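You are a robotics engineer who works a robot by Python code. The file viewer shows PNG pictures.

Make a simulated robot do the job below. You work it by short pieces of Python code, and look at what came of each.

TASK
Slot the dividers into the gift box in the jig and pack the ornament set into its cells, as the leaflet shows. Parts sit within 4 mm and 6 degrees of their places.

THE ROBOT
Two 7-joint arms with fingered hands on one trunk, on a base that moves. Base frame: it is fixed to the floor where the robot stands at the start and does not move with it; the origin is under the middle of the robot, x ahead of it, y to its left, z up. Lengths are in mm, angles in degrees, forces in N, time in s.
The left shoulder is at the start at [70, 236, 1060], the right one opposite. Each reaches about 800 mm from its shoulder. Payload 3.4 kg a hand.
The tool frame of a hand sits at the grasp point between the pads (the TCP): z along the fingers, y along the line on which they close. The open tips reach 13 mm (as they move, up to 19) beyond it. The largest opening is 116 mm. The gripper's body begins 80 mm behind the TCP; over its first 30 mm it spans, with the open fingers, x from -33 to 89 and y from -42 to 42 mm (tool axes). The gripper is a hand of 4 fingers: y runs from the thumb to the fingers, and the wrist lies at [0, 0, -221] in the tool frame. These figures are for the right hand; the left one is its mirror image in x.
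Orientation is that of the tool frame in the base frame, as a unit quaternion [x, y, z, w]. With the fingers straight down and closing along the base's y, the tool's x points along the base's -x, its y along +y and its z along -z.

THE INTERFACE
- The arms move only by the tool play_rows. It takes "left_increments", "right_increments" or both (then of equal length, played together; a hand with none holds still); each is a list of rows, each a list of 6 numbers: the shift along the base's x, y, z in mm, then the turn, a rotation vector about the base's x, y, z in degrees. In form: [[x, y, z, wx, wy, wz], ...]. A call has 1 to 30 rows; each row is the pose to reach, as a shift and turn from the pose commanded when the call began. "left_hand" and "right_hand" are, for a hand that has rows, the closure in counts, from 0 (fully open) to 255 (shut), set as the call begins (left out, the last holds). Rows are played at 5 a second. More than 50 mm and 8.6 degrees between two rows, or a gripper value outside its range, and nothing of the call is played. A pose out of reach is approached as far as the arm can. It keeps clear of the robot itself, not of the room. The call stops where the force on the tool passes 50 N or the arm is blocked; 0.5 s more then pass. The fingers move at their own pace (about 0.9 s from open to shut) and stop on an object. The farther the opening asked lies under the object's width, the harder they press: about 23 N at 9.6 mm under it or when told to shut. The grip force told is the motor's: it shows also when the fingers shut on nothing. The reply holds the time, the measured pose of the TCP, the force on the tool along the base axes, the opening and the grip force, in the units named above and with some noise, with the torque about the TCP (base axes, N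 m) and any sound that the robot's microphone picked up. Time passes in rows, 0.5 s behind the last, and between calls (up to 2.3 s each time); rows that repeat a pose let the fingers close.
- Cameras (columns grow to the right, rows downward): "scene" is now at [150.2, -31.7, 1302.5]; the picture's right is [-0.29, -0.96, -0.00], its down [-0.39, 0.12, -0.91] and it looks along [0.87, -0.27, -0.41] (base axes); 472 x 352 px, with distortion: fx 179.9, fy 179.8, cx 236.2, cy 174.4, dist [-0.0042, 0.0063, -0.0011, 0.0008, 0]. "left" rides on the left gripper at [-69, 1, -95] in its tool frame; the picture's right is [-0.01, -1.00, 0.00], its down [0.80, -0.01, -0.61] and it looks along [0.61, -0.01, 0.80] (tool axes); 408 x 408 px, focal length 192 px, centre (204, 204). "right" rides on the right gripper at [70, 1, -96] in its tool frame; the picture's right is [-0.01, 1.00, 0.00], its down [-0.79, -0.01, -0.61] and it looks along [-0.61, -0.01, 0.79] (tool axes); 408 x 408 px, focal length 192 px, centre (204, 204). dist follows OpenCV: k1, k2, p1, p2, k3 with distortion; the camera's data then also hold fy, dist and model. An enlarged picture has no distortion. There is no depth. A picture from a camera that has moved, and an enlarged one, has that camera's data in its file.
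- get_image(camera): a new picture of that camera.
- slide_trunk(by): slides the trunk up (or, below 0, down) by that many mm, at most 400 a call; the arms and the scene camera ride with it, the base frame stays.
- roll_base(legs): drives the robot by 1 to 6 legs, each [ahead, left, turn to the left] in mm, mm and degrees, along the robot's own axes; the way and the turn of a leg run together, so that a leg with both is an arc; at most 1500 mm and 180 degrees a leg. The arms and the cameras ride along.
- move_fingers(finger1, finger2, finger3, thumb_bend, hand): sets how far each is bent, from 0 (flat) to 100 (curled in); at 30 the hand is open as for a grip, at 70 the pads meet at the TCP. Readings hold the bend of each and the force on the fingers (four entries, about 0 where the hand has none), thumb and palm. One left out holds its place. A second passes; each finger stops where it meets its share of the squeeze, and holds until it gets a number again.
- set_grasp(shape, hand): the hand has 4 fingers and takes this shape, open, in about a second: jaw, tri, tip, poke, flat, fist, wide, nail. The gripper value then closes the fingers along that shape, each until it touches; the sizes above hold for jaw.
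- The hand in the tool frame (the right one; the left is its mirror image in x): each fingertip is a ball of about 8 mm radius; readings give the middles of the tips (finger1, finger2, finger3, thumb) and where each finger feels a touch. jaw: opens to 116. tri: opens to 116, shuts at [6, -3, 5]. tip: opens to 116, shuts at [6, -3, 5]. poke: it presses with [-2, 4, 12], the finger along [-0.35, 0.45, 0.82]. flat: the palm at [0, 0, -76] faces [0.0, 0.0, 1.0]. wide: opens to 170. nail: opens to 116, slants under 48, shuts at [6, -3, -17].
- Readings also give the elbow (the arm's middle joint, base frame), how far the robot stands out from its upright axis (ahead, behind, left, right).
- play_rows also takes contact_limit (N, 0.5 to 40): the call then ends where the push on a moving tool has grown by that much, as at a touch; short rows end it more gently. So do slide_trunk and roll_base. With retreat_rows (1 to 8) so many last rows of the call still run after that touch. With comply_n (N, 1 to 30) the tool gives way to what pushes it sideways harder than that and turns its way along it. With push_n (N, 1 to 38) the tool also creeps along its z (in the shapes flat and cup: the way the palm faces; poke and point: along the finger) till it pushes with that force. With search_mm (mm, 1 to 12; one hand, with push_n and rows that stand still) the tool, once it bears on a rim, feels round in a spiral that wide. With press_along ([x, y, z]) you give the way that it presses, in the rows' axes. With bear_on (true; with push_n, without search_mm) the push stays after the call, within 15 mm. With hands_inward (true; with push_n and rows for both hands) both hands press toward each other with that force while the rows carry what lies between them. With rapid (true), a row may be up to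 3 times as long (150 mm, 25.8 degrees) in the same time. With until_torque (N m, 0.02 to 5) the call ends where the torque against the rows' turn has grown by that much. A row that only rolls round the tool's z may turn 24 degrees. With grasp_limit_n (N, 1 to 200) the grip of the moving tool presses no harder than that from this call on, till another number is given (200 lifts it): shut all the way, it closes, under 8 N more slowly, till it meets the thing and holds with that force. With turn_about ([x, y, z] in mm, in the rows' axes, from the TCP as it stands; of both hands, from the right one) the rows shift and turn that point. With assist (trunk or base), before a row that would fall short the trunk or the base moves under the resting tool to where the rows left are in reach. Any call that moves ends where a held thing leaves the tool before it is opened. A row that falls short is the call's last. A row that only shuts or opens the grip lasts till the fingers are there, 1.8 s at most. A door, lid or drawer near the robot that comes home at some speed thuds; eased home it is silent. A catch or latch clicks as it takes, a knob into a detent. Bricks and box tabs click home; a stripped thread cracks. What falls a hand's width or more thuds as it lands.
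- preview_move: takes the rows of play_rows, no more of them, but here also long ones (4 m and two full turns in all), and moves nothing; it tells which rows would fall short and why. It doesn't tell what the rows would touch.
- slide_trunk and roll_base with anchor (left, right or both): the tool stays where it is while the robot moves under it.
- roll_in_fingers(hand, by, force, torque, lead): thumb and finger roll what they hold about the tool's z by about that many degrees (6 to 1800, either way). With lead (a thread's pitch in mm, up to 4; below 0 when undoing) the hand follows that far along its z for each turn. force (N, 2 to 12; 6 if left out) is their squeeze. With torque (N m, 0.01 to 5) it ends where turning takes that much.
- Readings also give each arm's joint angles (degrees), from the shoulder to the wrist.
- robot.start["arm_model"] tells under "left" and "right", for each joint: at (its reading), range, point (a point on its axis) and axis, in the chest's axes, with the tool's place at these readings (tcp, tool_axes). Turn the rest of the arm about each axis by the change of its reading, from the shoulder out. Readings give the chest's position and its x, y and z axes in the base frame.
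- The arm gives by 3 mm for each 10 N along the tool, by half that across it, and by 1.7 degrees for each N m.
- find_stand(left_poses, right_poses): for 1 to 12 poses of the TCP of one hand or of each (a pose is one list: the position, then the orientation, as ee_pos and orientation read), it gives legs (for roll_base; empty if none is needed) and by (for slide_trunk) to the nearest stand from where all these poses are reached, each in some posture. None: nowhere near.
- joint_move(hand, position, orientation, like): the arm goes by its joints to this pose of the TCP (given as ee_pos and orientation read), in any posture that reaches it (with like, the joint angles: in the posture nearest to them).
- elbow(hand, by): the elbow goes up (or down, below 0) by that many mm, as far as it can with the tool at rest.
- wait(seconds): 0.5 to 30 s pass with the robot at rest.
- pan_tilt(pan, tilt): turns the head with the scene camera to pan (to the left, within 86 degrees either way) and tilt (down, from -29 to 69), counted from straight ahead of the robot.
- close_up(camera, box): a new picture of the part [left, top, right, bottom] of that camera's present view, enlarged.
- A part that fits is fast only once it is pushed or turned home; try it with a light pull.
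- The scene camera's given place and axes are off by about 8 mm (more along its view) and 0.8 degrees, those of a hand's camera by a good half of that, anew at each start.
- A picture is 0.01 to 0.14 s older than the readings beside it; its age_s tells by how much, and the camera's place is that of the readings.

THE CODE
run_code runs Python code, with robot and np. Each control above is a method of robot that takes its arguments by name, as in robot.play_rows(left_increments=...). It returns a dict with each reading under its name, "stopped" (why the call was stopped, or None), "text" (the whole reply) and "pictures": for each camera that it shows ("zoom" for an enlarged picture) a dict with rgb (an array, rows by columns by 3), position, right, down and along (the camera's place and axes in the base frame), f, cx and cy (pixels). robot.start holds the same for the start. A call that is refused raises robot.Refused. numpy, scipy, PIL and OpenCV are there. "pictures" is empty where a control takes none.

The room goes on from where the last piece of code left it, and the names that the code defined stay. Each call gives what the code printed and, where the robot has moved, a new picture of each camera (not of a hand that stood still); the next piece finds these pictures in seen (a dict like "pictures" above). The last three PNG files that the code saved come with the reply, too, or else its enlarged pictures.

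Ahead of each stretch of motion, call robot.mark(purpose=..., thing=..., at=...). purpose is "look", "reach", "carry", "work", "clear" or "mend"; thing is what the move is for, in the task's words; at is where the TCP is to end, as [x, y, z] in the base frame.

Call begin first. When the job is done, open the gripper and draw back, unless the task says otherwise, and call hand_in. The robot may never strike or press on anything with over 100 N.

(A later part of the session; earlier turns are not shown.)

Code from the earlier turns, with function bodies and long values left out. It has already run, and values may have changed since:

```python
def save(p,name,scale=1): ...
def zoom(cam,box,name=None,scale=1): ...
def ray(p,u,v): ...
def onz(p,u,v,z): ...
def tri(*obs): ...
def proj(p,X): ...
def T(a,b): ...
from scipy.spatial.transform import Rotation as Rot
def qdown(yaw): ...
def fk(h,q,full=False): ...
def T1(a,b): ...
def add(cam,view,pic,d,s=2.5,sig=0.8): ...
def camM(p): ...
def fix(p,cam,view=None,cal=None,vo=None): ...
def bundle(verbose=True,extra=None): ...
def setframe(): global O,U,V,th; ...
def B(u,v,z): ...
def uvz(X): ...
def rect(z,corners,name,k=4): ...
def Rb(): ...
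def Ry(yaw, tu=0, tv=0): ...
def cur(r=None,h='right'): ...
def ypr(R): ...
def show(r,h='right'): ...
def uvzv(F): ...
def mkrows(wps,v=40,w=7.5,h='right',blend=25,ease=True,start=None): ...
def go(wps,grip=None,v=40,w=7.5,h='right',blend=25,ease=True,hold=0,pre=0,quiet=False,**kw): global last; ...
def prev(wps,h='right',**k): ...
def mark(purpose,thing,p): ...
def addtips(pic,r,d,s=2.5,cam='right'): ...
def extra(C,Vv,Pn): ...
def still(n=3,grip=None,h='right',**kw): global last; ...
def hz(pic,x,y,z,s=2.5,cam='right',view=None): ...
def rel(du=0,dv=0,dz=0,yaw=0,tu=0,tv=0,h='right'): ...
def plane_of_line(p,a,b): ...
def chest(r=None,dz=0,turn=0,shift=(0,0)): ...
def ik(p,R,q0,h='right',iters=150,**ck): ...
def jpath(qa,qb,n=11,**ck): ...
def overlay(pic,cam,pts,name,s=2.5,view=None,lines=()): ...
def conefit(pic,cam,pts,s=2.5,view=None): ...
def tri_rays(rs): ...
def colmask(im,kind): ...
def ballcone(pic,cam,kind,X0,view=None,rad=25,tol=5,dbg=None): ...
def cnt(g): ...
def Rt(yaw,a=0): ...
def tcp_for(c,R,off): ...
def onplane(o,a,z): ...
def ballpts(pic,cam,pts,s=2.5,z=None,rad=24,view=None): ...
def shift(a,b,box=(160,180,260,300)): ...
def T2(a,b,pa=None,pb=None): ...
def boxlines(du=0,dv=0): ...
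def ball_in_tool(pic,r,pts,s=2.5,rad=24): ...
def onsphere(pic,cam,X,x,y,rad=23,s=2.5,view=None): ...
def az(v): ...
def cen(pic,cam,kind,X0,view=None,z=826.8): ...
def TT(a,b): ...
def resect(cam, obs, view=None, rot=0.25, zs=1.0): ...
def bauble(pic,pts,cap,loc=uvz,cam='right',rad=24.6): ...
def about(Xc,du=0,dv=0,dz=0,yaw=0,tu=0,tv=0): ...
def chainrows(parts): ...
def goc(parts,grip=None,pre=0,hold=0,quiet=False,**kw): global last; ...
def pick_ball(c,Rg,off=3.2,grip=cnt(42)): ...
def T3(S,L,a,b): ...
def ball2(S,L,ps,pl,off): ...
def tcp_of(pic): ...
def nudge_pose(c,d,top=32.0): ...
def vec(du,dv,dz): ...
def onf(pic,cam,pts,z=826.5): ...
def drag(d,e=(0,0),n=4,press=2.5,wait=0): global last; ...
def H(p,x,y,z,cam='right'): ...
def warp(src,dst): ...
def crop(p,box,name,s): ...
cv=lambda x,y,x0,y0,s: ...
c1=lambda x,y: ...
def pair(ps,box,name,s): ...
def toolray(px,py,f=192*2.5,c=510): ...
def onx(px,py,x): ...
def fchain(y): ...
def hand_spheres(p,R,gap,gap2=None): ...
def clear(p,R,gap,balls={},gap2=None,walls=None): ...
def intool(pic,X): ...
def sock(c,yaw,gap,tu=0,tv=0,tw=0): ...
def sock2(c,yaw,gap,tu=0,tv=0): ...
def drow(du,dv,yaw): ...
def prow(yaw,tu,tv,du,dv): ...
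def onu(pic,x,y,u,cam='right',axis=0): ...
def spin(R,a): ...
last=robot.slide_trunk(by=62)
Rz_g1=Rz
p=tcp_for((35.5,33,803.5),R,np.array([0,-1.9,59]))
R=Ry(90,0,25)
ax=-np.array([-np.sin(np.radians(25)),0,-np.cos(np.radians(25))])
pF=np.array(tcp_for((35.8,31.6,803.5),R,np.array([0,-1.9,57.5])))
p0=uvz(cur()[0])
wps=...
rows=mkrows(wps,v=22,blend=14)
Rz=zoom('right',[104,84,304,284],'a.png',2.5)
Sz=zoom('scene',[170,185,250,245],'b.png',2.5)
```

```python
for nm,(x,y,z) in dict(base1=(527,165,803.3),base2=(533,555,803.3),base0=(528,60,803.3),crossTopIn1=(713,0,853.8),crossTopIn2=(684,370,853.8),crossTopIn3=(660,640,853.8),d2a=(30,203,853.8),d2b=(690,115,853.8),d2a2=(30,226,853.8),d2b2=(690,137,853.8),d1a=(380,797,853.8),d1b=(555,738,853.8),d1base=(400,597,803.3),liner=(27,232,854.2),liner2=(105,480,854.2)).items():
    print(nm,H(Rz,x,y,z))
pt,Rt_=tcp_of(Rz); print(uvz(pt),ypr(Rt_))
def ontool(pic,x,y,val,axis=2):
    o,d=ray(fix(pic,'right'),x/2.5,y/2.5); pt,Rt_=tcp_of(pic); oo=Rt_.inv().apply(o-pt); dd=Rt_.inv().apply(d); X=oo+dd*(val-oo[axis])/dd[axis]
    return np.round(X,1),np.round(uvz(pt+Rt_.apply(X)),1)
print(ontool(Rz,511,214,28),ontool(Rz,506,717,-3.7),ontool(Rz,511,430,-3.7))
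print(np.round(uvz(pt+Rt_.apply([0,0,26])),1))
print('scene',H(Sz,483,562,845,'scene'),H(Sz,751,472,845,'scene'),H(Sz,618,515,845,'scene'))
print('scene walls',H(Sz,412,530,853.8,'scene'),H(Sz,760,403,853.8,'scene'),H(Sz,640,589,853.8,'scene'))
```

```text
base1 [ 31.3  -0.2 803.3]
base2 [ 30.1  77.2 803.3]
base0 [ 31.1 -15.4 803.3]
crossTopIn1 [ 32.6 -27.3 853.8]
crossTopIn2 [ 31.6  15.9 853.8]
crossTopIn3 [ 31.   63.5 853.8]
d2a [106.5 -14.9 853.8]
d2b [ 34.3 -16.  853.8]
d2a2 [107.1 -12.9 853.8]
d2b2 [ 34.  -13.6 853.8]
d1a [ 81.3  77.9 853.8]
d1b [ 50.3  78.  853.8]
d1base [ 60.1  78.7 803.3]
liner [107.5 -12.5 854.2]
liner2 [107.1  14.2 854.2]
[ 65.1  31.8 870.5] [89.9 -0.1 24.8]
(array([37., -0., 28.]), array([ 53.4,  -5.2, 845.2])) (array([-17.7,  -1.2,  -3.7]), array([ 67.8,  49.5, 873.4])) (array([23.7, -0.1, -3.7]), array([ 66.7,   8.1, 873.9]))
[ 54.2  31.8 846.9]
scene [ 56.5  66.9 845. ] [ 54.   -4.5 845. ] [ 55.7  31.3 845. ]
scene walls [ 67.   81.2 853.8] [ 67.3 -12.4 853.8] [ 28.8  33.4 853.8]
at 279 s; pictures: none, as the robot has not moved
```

```python
p,R=cur(); C=p+R.apply([0,0,26])
w=about(C,du=-7,dv=2.3,dz=-13.3,yaw=1.0); w=(w[0],spin(w[1],0)) if False else w
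Rn=w[1]*Rot.from_euler('z',-1.1,degrees=True)
print(np.round(ypr(Rn),1),uvzv(Rn.apply([1,0,0])*100))
go([(w[0],Rn)],v=5,hold=1)
Rz=zoom('right',[104,84,304,284],'a.png',2.5)
Sz=zoom('scene',[170,185,250,245],'b.png',2.5)
pt,Rt_=tcp_of(Rz); print(uvz(pt),ypr(Rt_))
```

```text
[91.9 -0.7 24.9] [  3.2 -99.9  -0.3]
t 280.0 uvz [ 57.5  34.2 856.4] yaw,tu,tv [92.  -0.8 25. ] F [-0.3  0.3 -0.3] M [ -6.  29. -40.] gap 0.0 grip 4.2 stop: None
   tips [[18.9, 7.9, 5.1], [-18.5, 7.1, 4.6], [-18.9, -9.0, 3.4], [17.7, -8.5, 4.9]] ff [4.1, 3.6, 3.5, 0.1, 4.2, 0.0] q [76.0, 50.0, -105.0, 80.0, -74.0, 79.0, 48.0] elb [ -24.5 -174.1 1195.4]
    ["right joints allow a turn about the tool's z of: [130.0, -220.0]", 'right_touch: [[18.3, 2.1, 4.9], [-17.2, 0.9, 5.1], [-19.6, -2.6, 4.1], [17.9, -1.7, 4.8]]']
[ 57.   36.2 857.6] [92.1 -0.6 24.9]
at 280 s; pictures: scene, right, a.png, b.png
```

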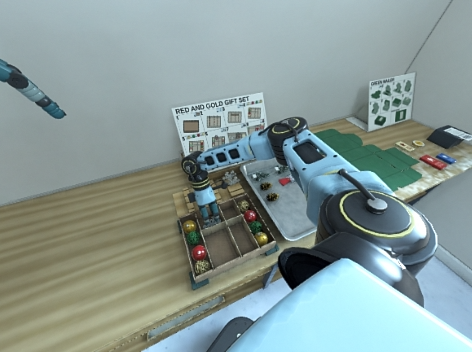

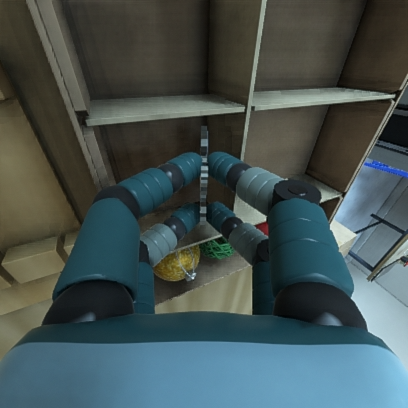

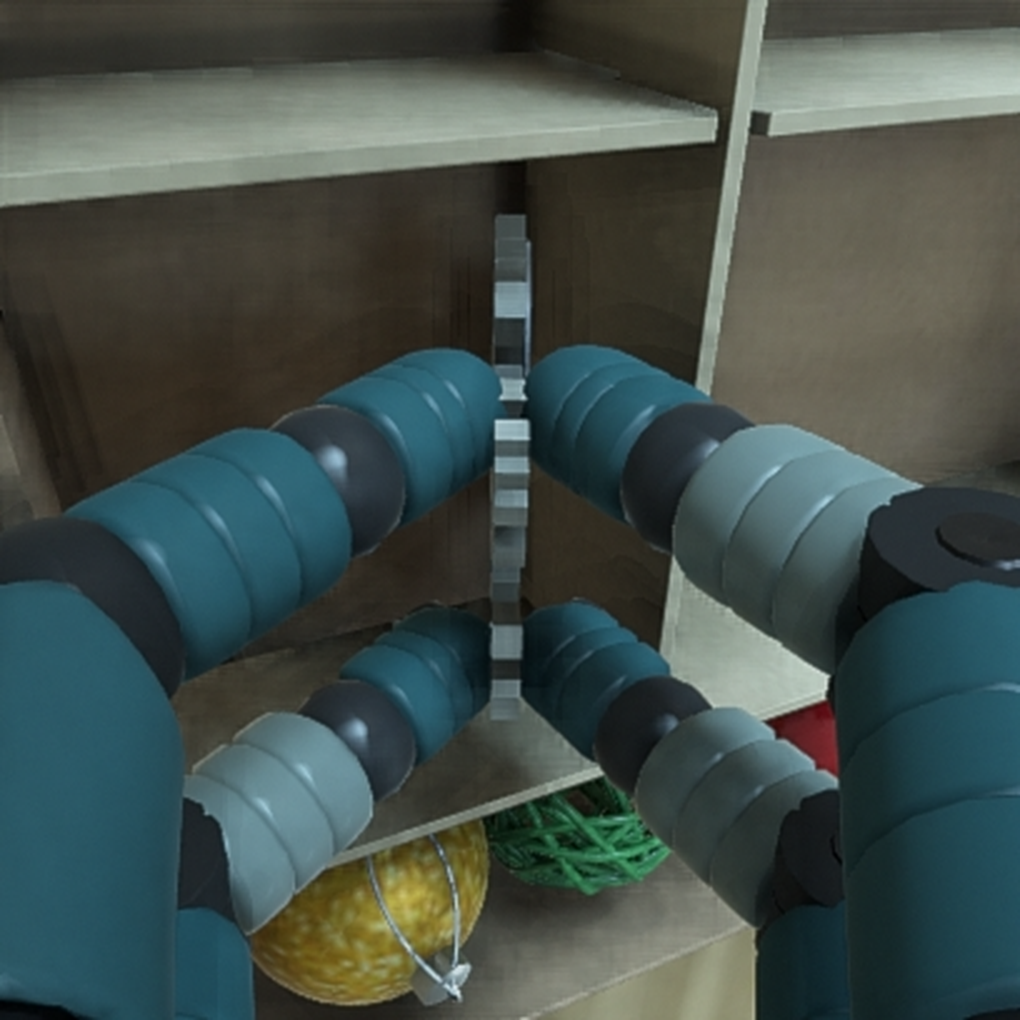

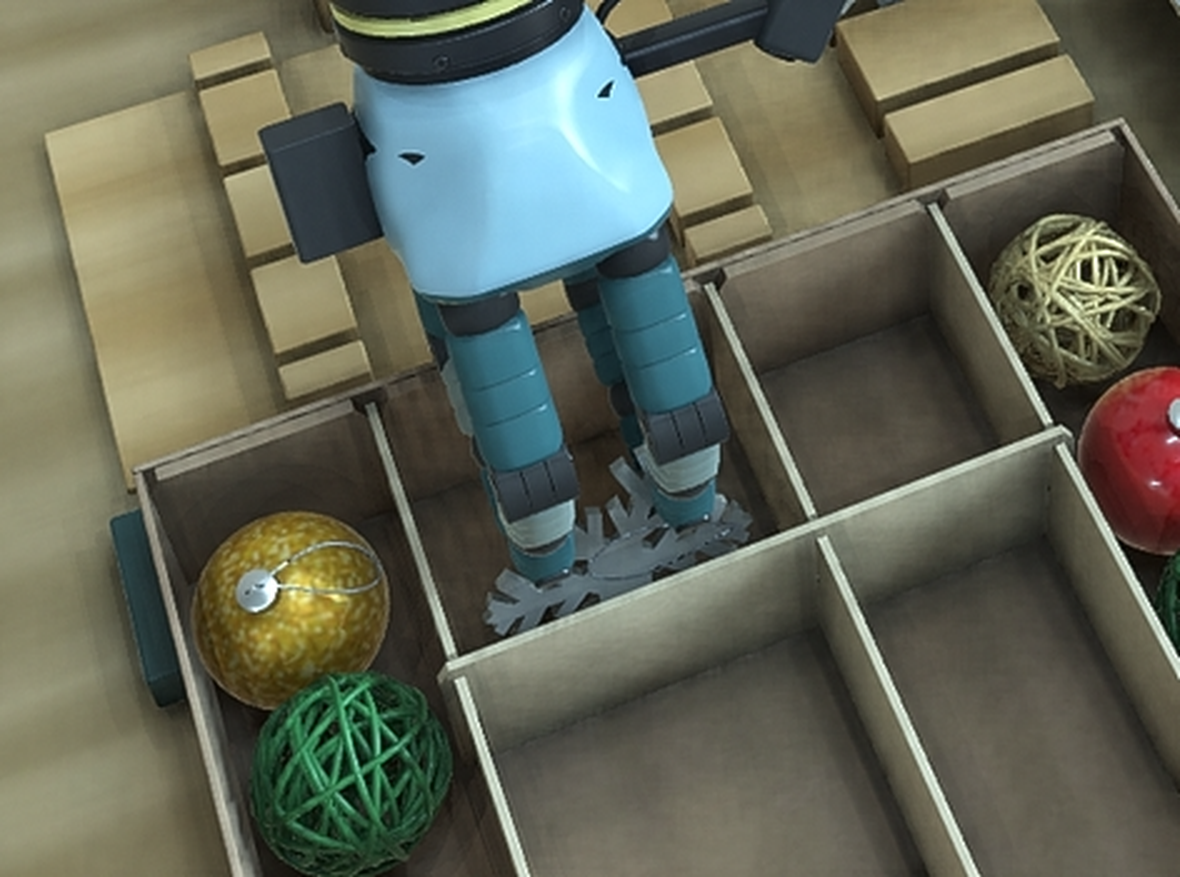

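```python
p,R=cur(); p0=uvz(p)
mark('clear','first snowflake',tuple(p0+ax*48))
go([(tuple(p0+ax*12),R),(tuple(p0+ax*48),R)],grip=cnt(8),pre=2,v=6,blend=5,hold=1)
Rz=zoom('right',[104,84,304,284],'a.png',2.5)
Sz=zoom('scene',[170,185,250,245],'b.png',2.5)
Lz=zoom('left',[255,95,325,165],'c.png',2.5)
```

```text
t 283.4 uvz [ 76.7  33.9 899.7] yaw,tu,tv [92.  -0.8 25. ] F [ 0.6 -0.2  0.7] M [  4. -20.  30.] gap 7.4 grip 0.0 stop: None
   tips [[19.5, 11.2, 5.6], [-18.8, 12.2, 4.7], [-19.0, -11.0, 4.1], [18.1, -11.9, 4.4]] ff [0.1, 0.0, 0.1, 0.0, 0.0, 0.1] q [80.0, 50.0, -102.0, 79.0, -73.0, 85.0, 48.0] elb [ -20.1 -178.  1212.5]
    ["right joints allow a turn about the tool's z of: [130.0, -220.0]"]
at 283 s; pictures: scene, right, a.png, b.png, c.png
```

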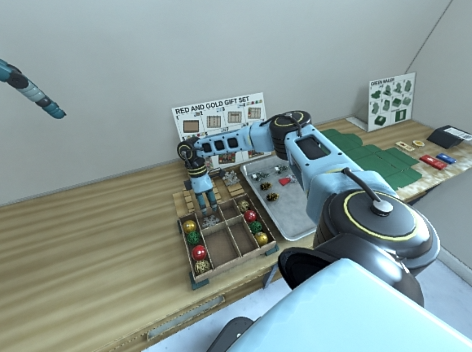

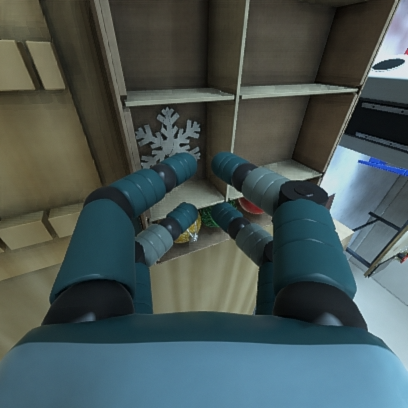

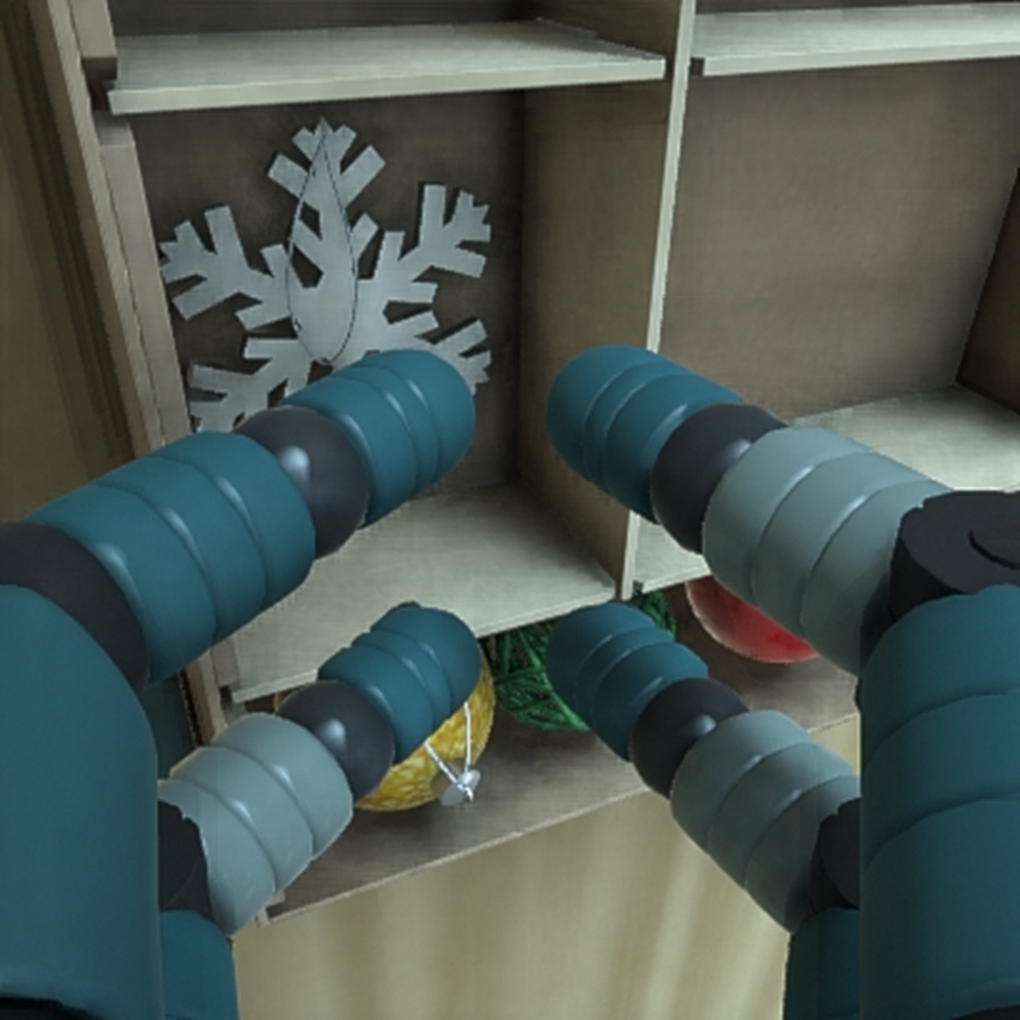

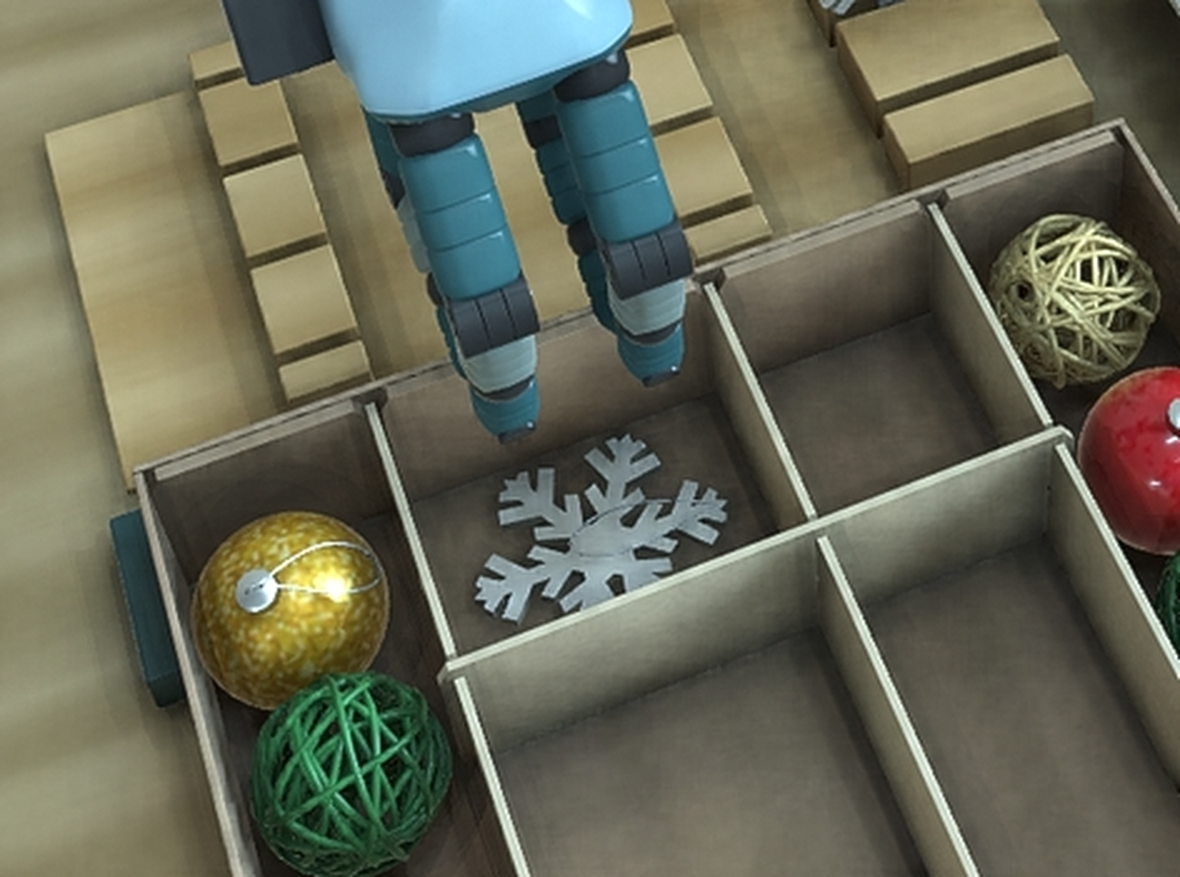

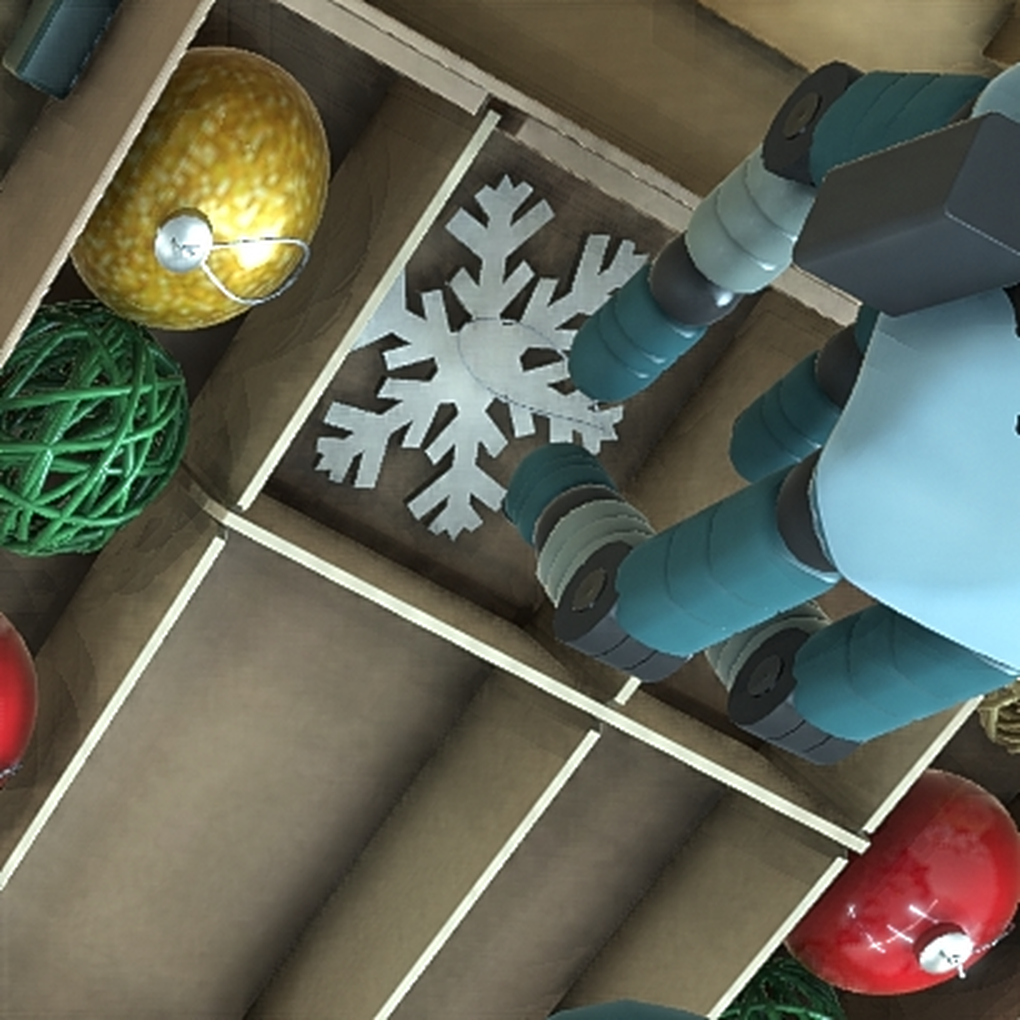

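```python
def flakefit(P):
    # P: dict angle(deg, from +u toward +v)->(u,v)
    a=np.radians(list(P.keys())); X=np.array([p[:2] for p in P.values()])
    A=[];b=[]
    for t,x in zip(a,X):
        A+= [[1,0,np.cos(t),-np.sin(t)],[0,1,np.sin(t),np.cos(t)]]; b+=list(x)
    s=np.linalg.lstsq(np.array(A),np.array(b),rcond=None)[0]
    return np.round([s[0],s[1],np.hypot(s[2],s[3]),np.degrees(np.arctan2(s[3],s[2]))],1),np.round(np.abs(np.array(A)@s-b).max(),1)
zt=807.1
print('hand',flakefit({-90:H(Rz,323,117,zt),-30:H(Rz,158,245,zt),-150:H(Rz,490,205,zt),150:H(Rz,490,366,zt)}))
print(' walls',H(Rz,525,92,803.3),H(Rz,519,481,803.3),H(Rz,400,503,803.3),H(Rz,300,101,853.8),H(Rz,133,147,854.2),H(Rz,680,10,853.8))
print('scene',flakefit({90:H(Sz,472,597,zt,'scene'),-90:H(Sz,728,502,zt,'scene'),-30:H(Sz,628,432,zt,'scene'),30:H(Sz,504,481,zt,'scene')}))
print(' walls',H(Sz,415,500,803.3,'scene'),H(Sz,717,393,803.3,'scene'),H(Sz,412,530,853.8,'scene'),H(Sz,760,403,853.8,'scene'),H(Sz,640,589,853.8,'scene'))
print('left',flakefit({30:H(Lz,506,173,zt,'left'),150:H(Lz,315,470,zt,'left'),-150:H(Lz,454,542,zt,'left'),-90:H(Lz,619,439,zt,'left'),-30:H(Lz,650,255,zt,'left')}))
print(' walls',H(Lz,262,492,803.3,'left'),H(Lz,530,620,803.3,'left'),H(Lz,370,312,853.8,'left'),H(Lz,420,612,853.8,'left'),H(Lz,590,740,853.8,'left'),H(Lz,600,180,854.2,'left'))
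```

```text
hand (array([70.3, 32.2, 35. ,  2.1]), np.float64(1.3))
 walls [ 31.1  -4.1 803.3] [ 29.9  79.  803.3] [ 59.8  78.4 803.3] [ 86.7 -13.  853.8] [107.7  -9.1 854.2] [ 31.8 -21.8 853.8]
scene (array([69.8, 35.1, 36.2,  0.5]), np.float64(0.6))
 walls [106.8  77.7 803.3] [106.3 -10.6 803.3] [ 67.1  81.3 853.8] [ 67.4 -12.3 853.8] [ 28.8  33.5 853.8]
left (array([72.5, 35.5, 36.3,  1. ]), np.float64(0.3))
 walls [ 32.1  59.1 803.3] [ 34.9 -11.3 803.3] [ 72.9  82.3 853.8] [ 31.6  37.1 853.8] [ 25.4 -11.9 853.8] [109.4  58.4 854.2]
at 283 s; pictures: none, as the robot has not moved
```

```python
a=H(Rz_g1,186,116,831.3); b=H(Rz_g1,208,614,863); c=H(Rz_g1,163,290,863.5); print(a,b,c)
a1=H(Rz_g1,515,113,831.3); b1=H(Rz_g1,504,616,863); print(a1,b1)
R_f1,S_f1,L_f1=Rz,Sz,Lz
pg=(210.2,-117.5,859.5)
mark('reach','second snowflake',pg)
go([((130,-30,915),Ry(90,0,10)),((pg[0],pg[1],903),Ry(90)),((pg[0],pg[1],879),Ry(90))],grip=cnt(19),v=32,blend=16)
Rz=zoom('right',[124,104,284,264],'a.png',2.5)
```

```text
[ 212.2 -153.9  831.3] [212.4 -98.9 863. ] [ 207.9 -145.3  863.5]
[ 171.2 -153.9  831.3] [173.1 -98.2 863. ]
t 285.8 uvz [ 211.4 -116.6  880.2] yaw,tu,tv [90.3  0.  -0.2] F [0.6 0.  0.7] M [-10.  -2.  10.] gap 18.0 grip 0.1 stop: None
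   tips [[19.7, 18.1, 4.7], [-18.7, 17.1, 5.2], [-19.3, -17.0, 4.3], [18.1, -18.1, 4.9]] ff [0.0, 0.0, 0.0, 0.0, 0.1, 0.0] q [80.0, 63.0, -103.0, 69.0, -86.0, 67.0, 30.0] elb [ -50.1 -234.2 1218.9]
    ["right joints allow a turn about the tool's z of: [140.0, -200.0]"]
at 286 s; pictures: scene, right, a.png
```

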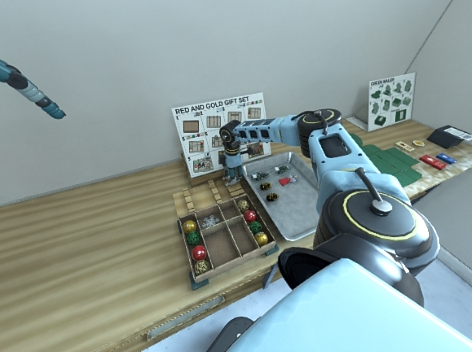

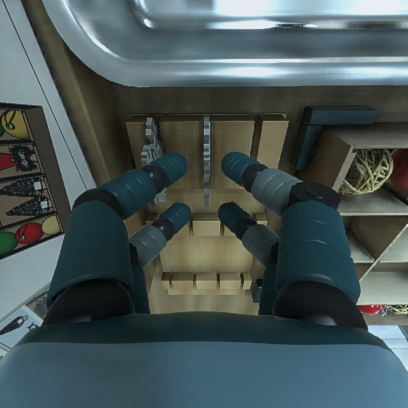

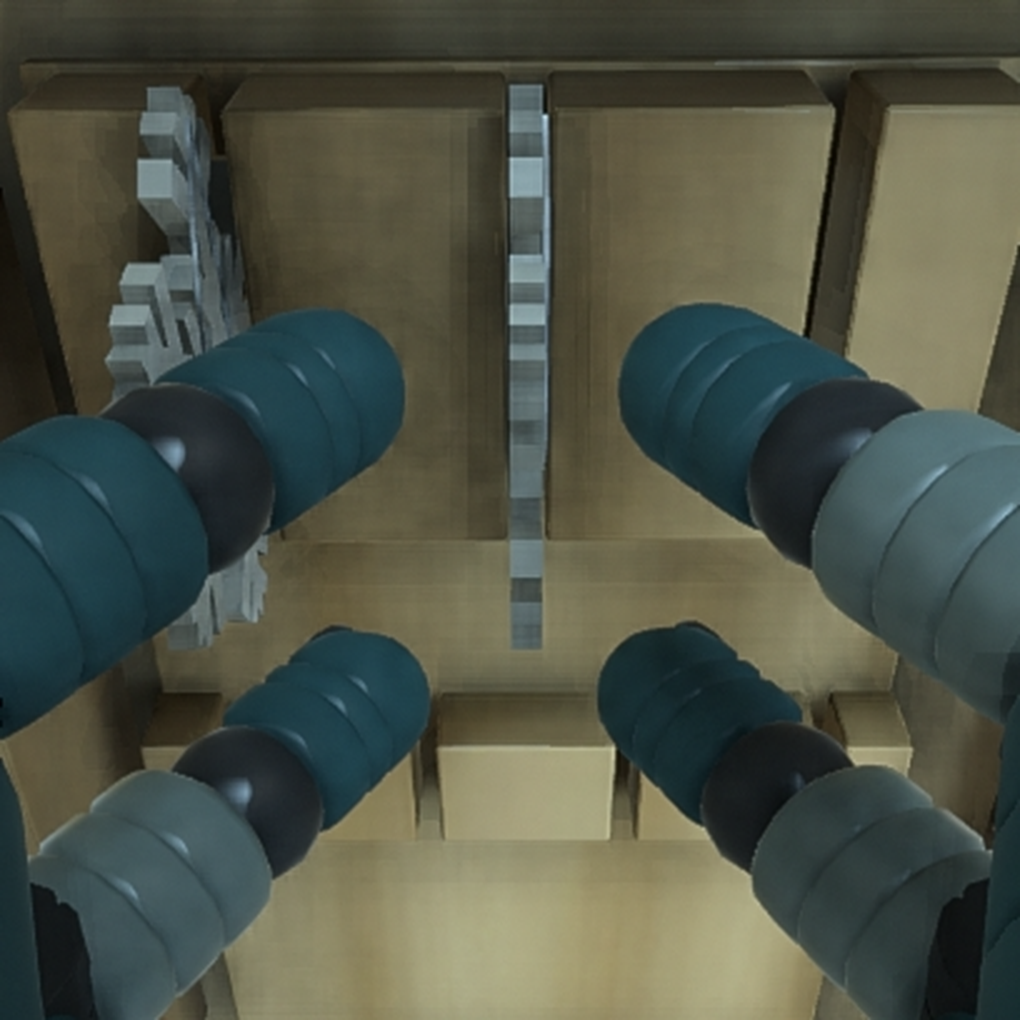

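```python
R_g2=Rz
p0=uvz(cur()[0])
go([((p0[0]-1.2,p0[1],872),Ry(90)),((p0[0]-1.2,p0[1]-0.3,860),Ry(90))],v=9,blend=4,contact_limit=2)
still(4,grip=255,grasp_limit_n=4)
assert min(np.array(last['right_finger forces'])[[0,1,2,4]])>2
R=Ry(90,0,25); R=Rb()*Rot.from_euler('z',1.0,degrees=True)*Rb().inv()*R*Rot.from_euler('z',-1.1,degrees=True); RF=R
pF=np.array([57.5,34.0,856.4])
p0=uvz(cur()[0])
mark('carry','second snowflake',pF)
wps=[((p0[0],p0[1],890),Ry(90)),((p0[0]-6,p0[1]+8,930),Ry(90,0,2)),(tuple(pF+ax*78+[0,-6,2]),R),(tuple(pF+ax*50),R),(tuple(pF+ax*12),R)]
go(wps,v=22,blend=14,hold=1)
Rz=zoom('right',[104,84,304,284],'a.png',2.5)
Sz=zoom('scene',[185,200,235,238],'b.png',2.5)
Lz=zoom('left',[255,95,325,165],'c.png',2.5)
```

```text
t 287.4 uvz [ 210.6 -118.5  858.9] yaw,tu,tv [89.8  0.1  0.2] F [-0.   0.7 -0.5] M [ -4.  20. -10.] gap 18.0 grip 0.0 stop: None
   tips [[19.7, 18.1, 4.7], [-18.7, 17.1, 5.2], [-19.3, -17.0, 4.3], [18.1, -18.1, 4.9]] ff [0.1, 0.1, 0.1, 0.0, 0.0, 0.1] q [77.0, 62.0, -103.0, 67.0, -86.0, 65.0, 30.0] elb [ -47.2 -227.  1209.2]
    ["right joints allow a turn about the tool's z of: [140.0, -200.0]"]
t 289.2 uvz [ 210.4 -118.2  858.7] yaw,tu,tv [89.8  0.1  0.2] F [-0.5  0.6 -0.4] M [12. -8. 20.] gap 1.2 grip 4.3 stop: None
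   tips [[18.9, 6.9, 5.2], [-19.0, 6.9, 5.1], [-19.1, -8.6, 4.7], [18.4, -9.4, 4.3]] ff [3.7, 4.1, 3.9, 0.1, 3.8, 0.1] q [77.0, 62.0, -103.0, 67.0, -86.0, 65.0, 30.0] elb [ -47.2 -227.  1209.2]
    ["right joints allow a turn about the tool's z of: [140.0, -200.0]", 'right_mean force: [-0.17, 0.07, 0.13]', 'right_touch: [[19.5, 0.7, 4.9], [-19.3, 0.7, 5.3], [-18.8, -3.3, 4.7], [18.3, -3.2, 4.2]]']
t 293.1 uvz [ 63.4  34.7 867.6] yaw,tu,tv [92.1 -0.5 25. ] F [0.5 0.4 0.3] M [-31.   4. -20.] gap 2.0 grip 4.2 stop: None
   tips [[18.4, 7.9, 5.6], [-19.0, 6.9, 5.1], [-19.4, -9.6, 3.8], [18.4, -9.4, 4.3]] ff [3.3, 4.2, 4.1, 0.0, 3.4, 0.1] q [77.0, 50.0, -104.0, 80.0, -74.0, 80.0, 48.0] elb [ -21.  -176.4 1203. ]
    ["right joints allow a turn about the tool's z of: [130.0, -220.0]", 'right_touch: [[18.5, 1.3, 5.6], [-18.7, 1.4, 5.3], [-18.9, -3.0, 4.3], [17.8, -3.2, 5.0]]']
at 293 s; pictures: scene, right, a.png, b.png, c.png
```

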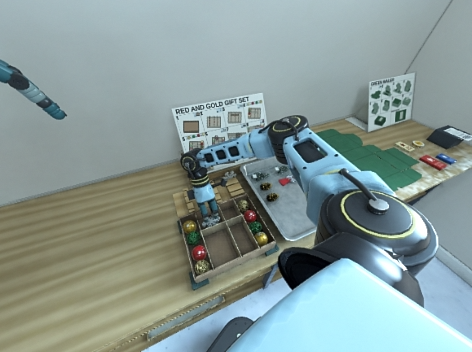

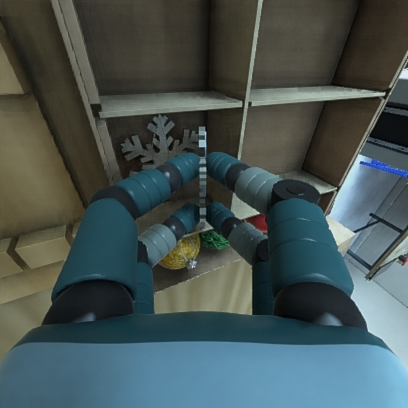

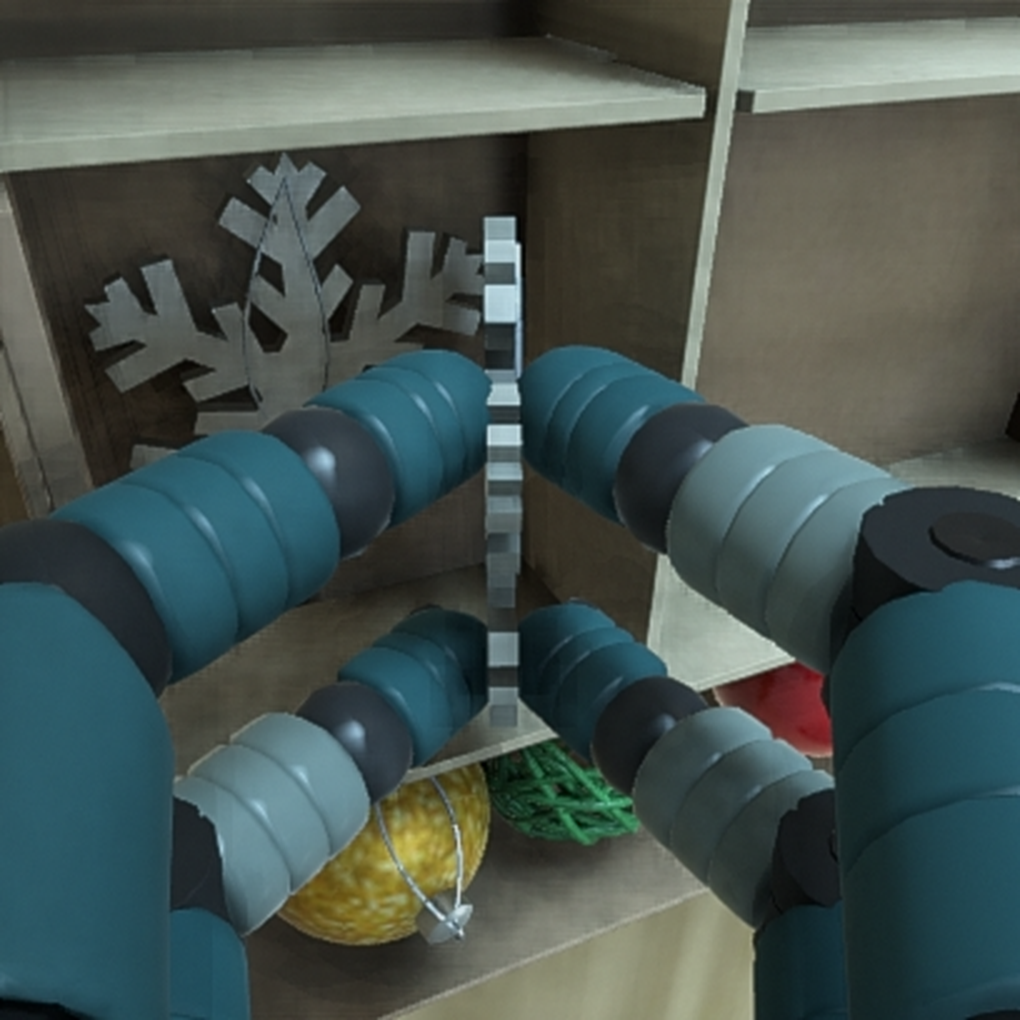

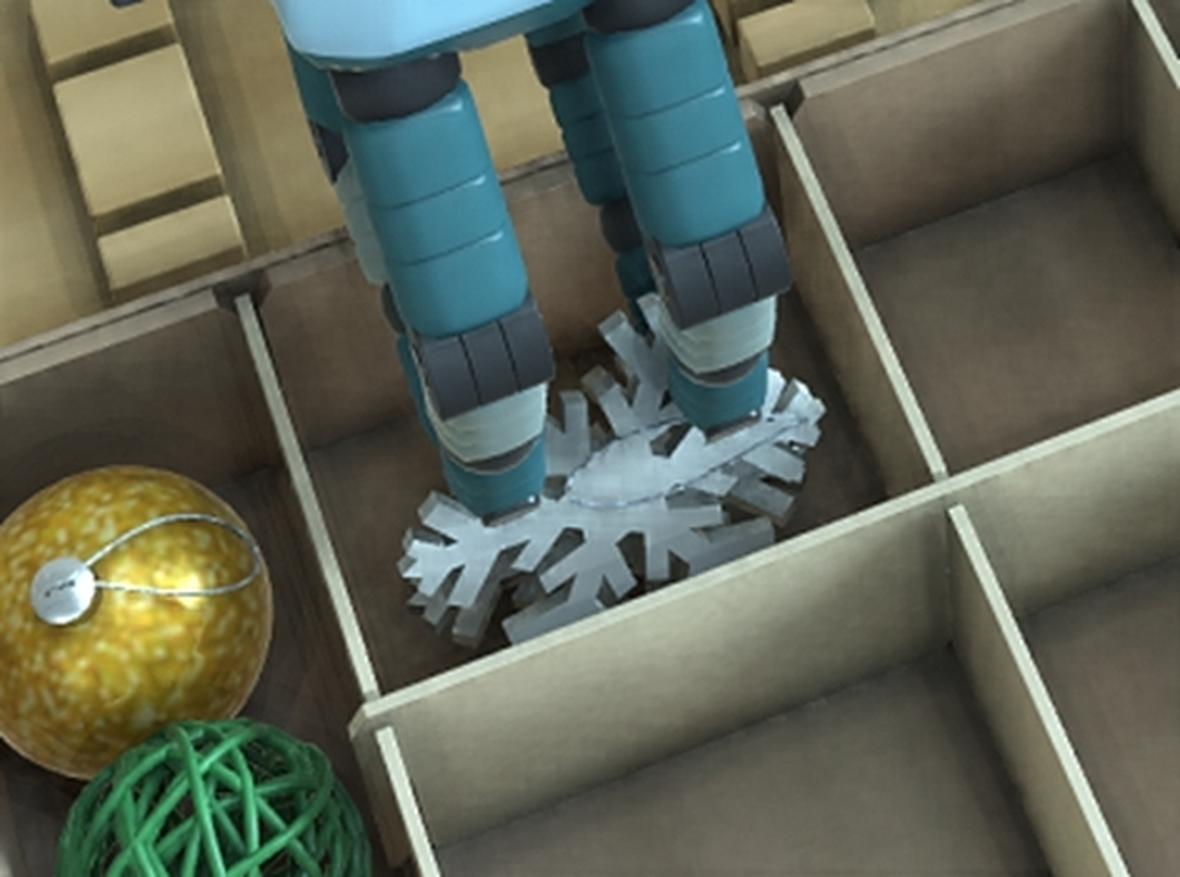

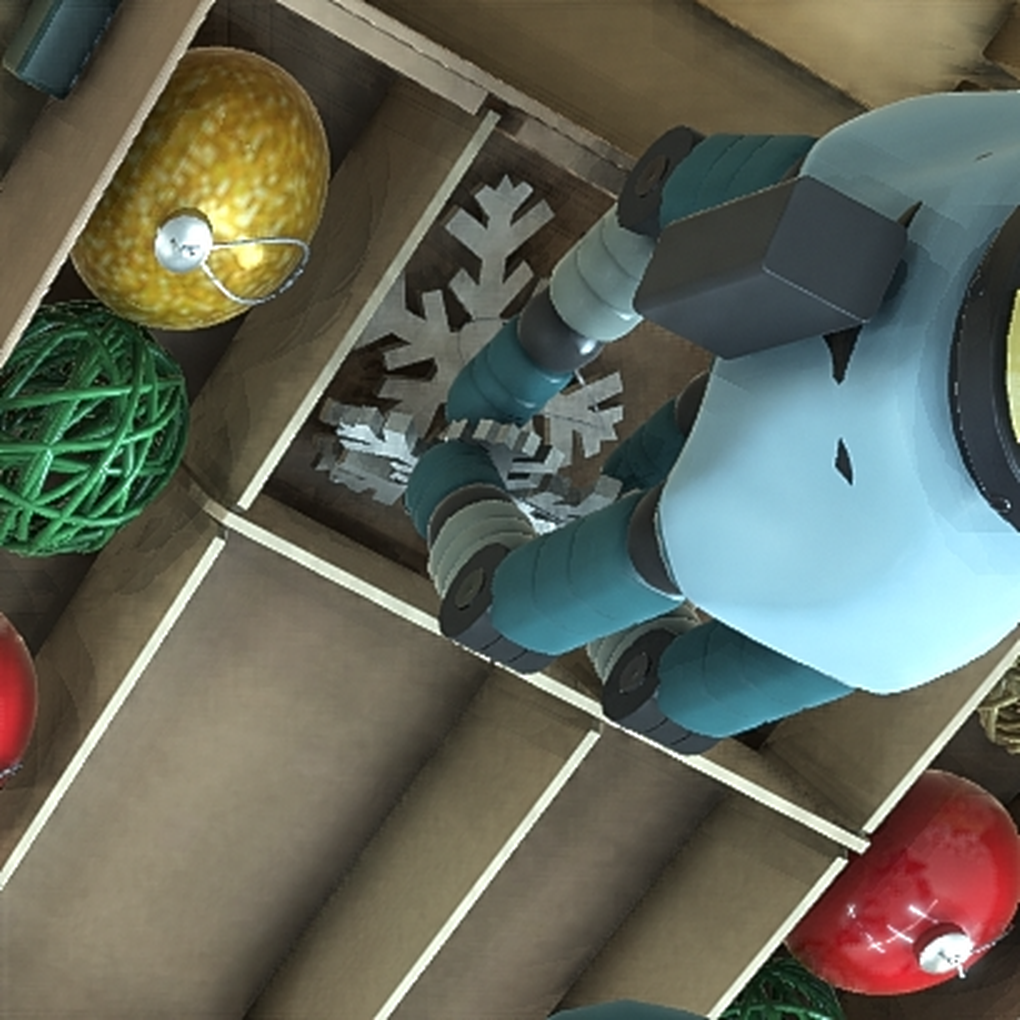

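```python
pt,Rt_=tcp_of(Rz); print(uvz(pt),ypr(Rt_))
print(ontool(Rz,500,217,27.3),ontool(Rz,503,725,-4.4))
print('f1',H(Rz,285,152,807.1),H(Rz,84,306,807.1),H(Rz,432,233,807.1),H(Rz,480,331,807.1))
print('base',H(Rz,527,133,803.3),H(Rz,524,565,803.3),H(Rz,400,591,803.3),H(Rz,300,149,853.8))
print('bottom corner',np.round(uvz(pt+Rt_.apply([0,-1.3-1.9,56.9])),1))
```

```text
[ 63.1  35.6 867.8] [92.4 -0.3 24.8]
(array([36.9, -1.4, 27.3]), array([ 54.2,  -1.3, 842. ])) (array([-18.4,  -1.6,  -4.4]), array([ 65.7,  54.1, 871.3]))
f1 [ 71.8  -2.7 807.1] [102.5  15.5 807.1] [ 49.9  10.4 807.1] [ 41.6  27.4 807.1]
base [ 32.1  -2.2 803.3] [ 29.4  81.  803.3] [ 56.9  80.2 803.3] [ 81.  -13.  853.8]
bottom corner [ 42.1  35.5 814.8]
at 293 s; pictures: none, as the robot has not moved
```

```python
go([rel(du=-5.9,dv=-1.0,dz=-10.6)],v=5,hold=1)
Rz=zoom('right',[104,84,304,284],'a.png',2.5)
Lz=zoom('left',[255,95,325,165],'c.png',2.5)
pt,Rt_=tcp_of(Rz); print(uvz(pt),ypr(Rt_))
```

```text
t 294.3 uvz [ 56.4  34.  859. ] yaw,tu,tv [92.1 -0.4 24.9] F [ 0.7 -0.4 -0.8] M [ -2. -41.  10.] gap 2.0 grip 3.8 stop: None
   tips [[18.4, 7.9, 5.6], [-19.0, 6.9, 5.1], [-19.4, -9.6, 3.8], [18.4, -9.4, 4.3]] ff [3.3, 4.2, 4.2, 0.0, 3.4, 0.0] q [76.0, 50.0, -105.0, 80.0, -74.0, 79.0, 48.0] elb [ -27.4 -176.  1197.7]
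    ["right joints allow a turn about the tool's z of: [130.0, -220.0]", 'right_touch: [[19.2, 1.5, 5.3], [-17.8, 1.7, 4.8], [-19.4, -3.2, 3.5], [17.6, -2.9, 4.3]]']
[ 57.1  34.6 859.1] [92.4 -0.3 24.9]
at 294 s; pictures: scene, right, a.png, c.png
```

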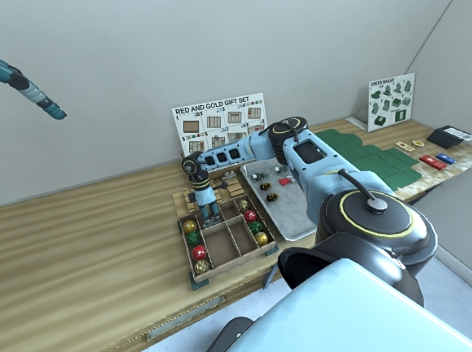

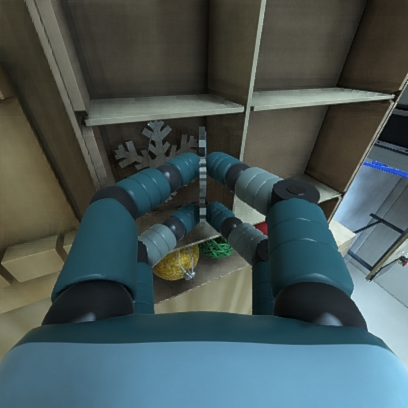

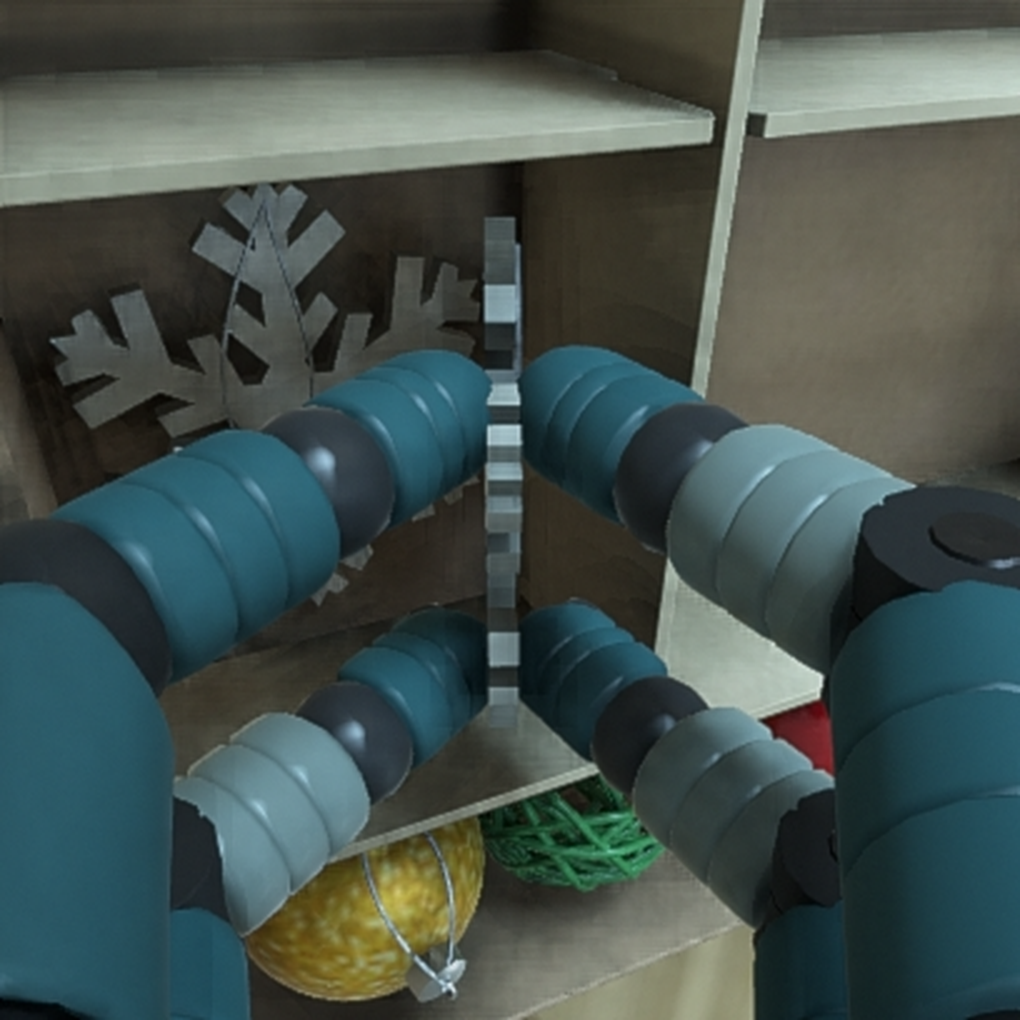

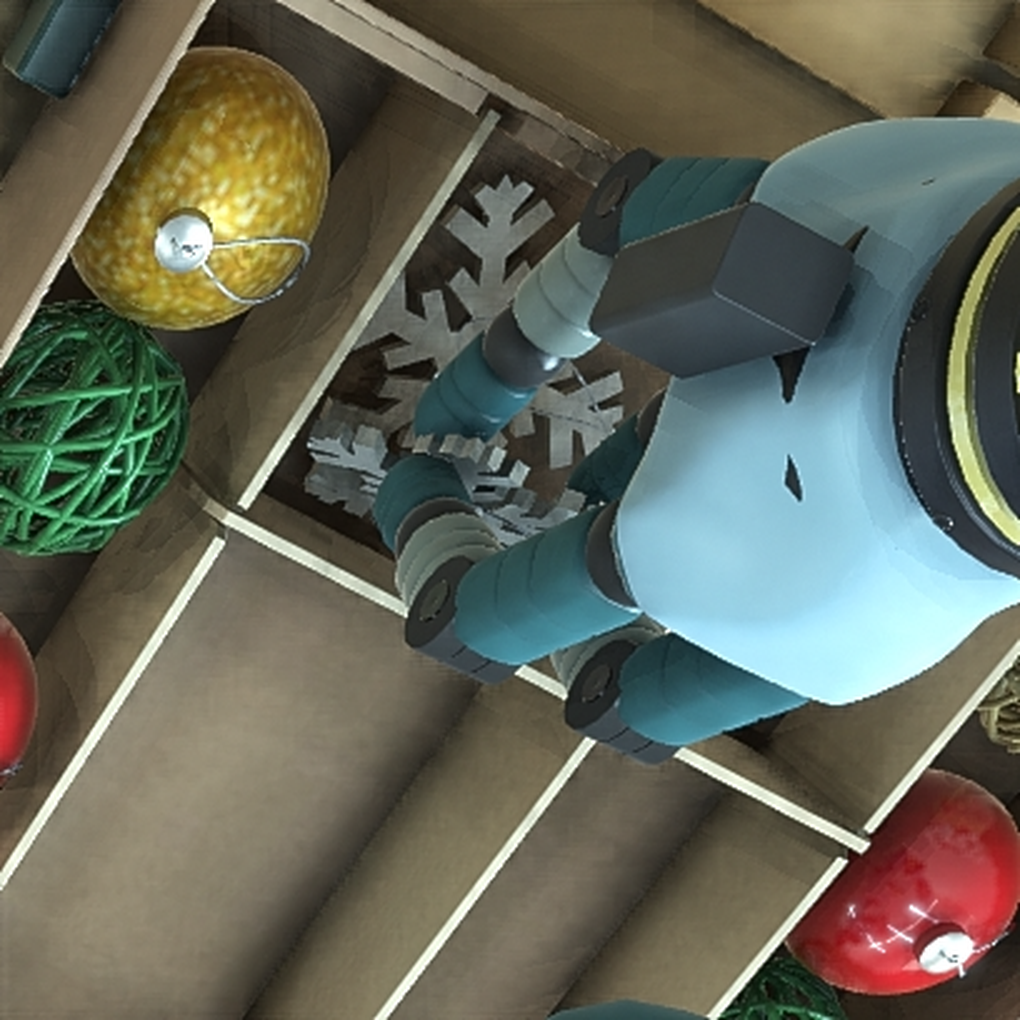

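```python
p,R=cur(); p0=uvz(p)
mark('clear','second snowflake',tuple(p0+ax*46))
go([(tuple(p0+ax*12),R),(tuple(p0+ax*46),R)],grip=cnt(8),pre=2,v=6,blend=5,hold=1)
Rz=zoom('right',[104,84,304,284],'a.png',2.5)
Sz=zoom('scene',[185,200,235,238],'b.png',2.5)
Lz=zoom('left',[255,95,325,165],'c.png',2.5)
```

```text
t 297.5 uvz [ 75.2  33.9 898.7] yaw,tu,tv [92.1 -0.4 24.9] F [-0.3 -0.3 -0.2] M [-20.  -4.   0.] gap 7.9 grip 0.0 stop: None
   tips [[19.2, 11.8, 5.6], [-19.0, 12.0, 5.2], [-19.2, -12.2, 5.6], [18.3, -11.5, 3.9]] ff [0.0, 0.0, 0.0, 0.1, 0.1, 0.0] q [80.0, 51.0, -103.0, 79.0, -73.0, 85.0, 48.0] elb [ -23.3 -177.2 1214.9]
    ["right joints allow a turn about the tool's z of: [130.0, -220.0]"]
at 298 s; pictures: scene, right, a.png, b.png, c.png
```

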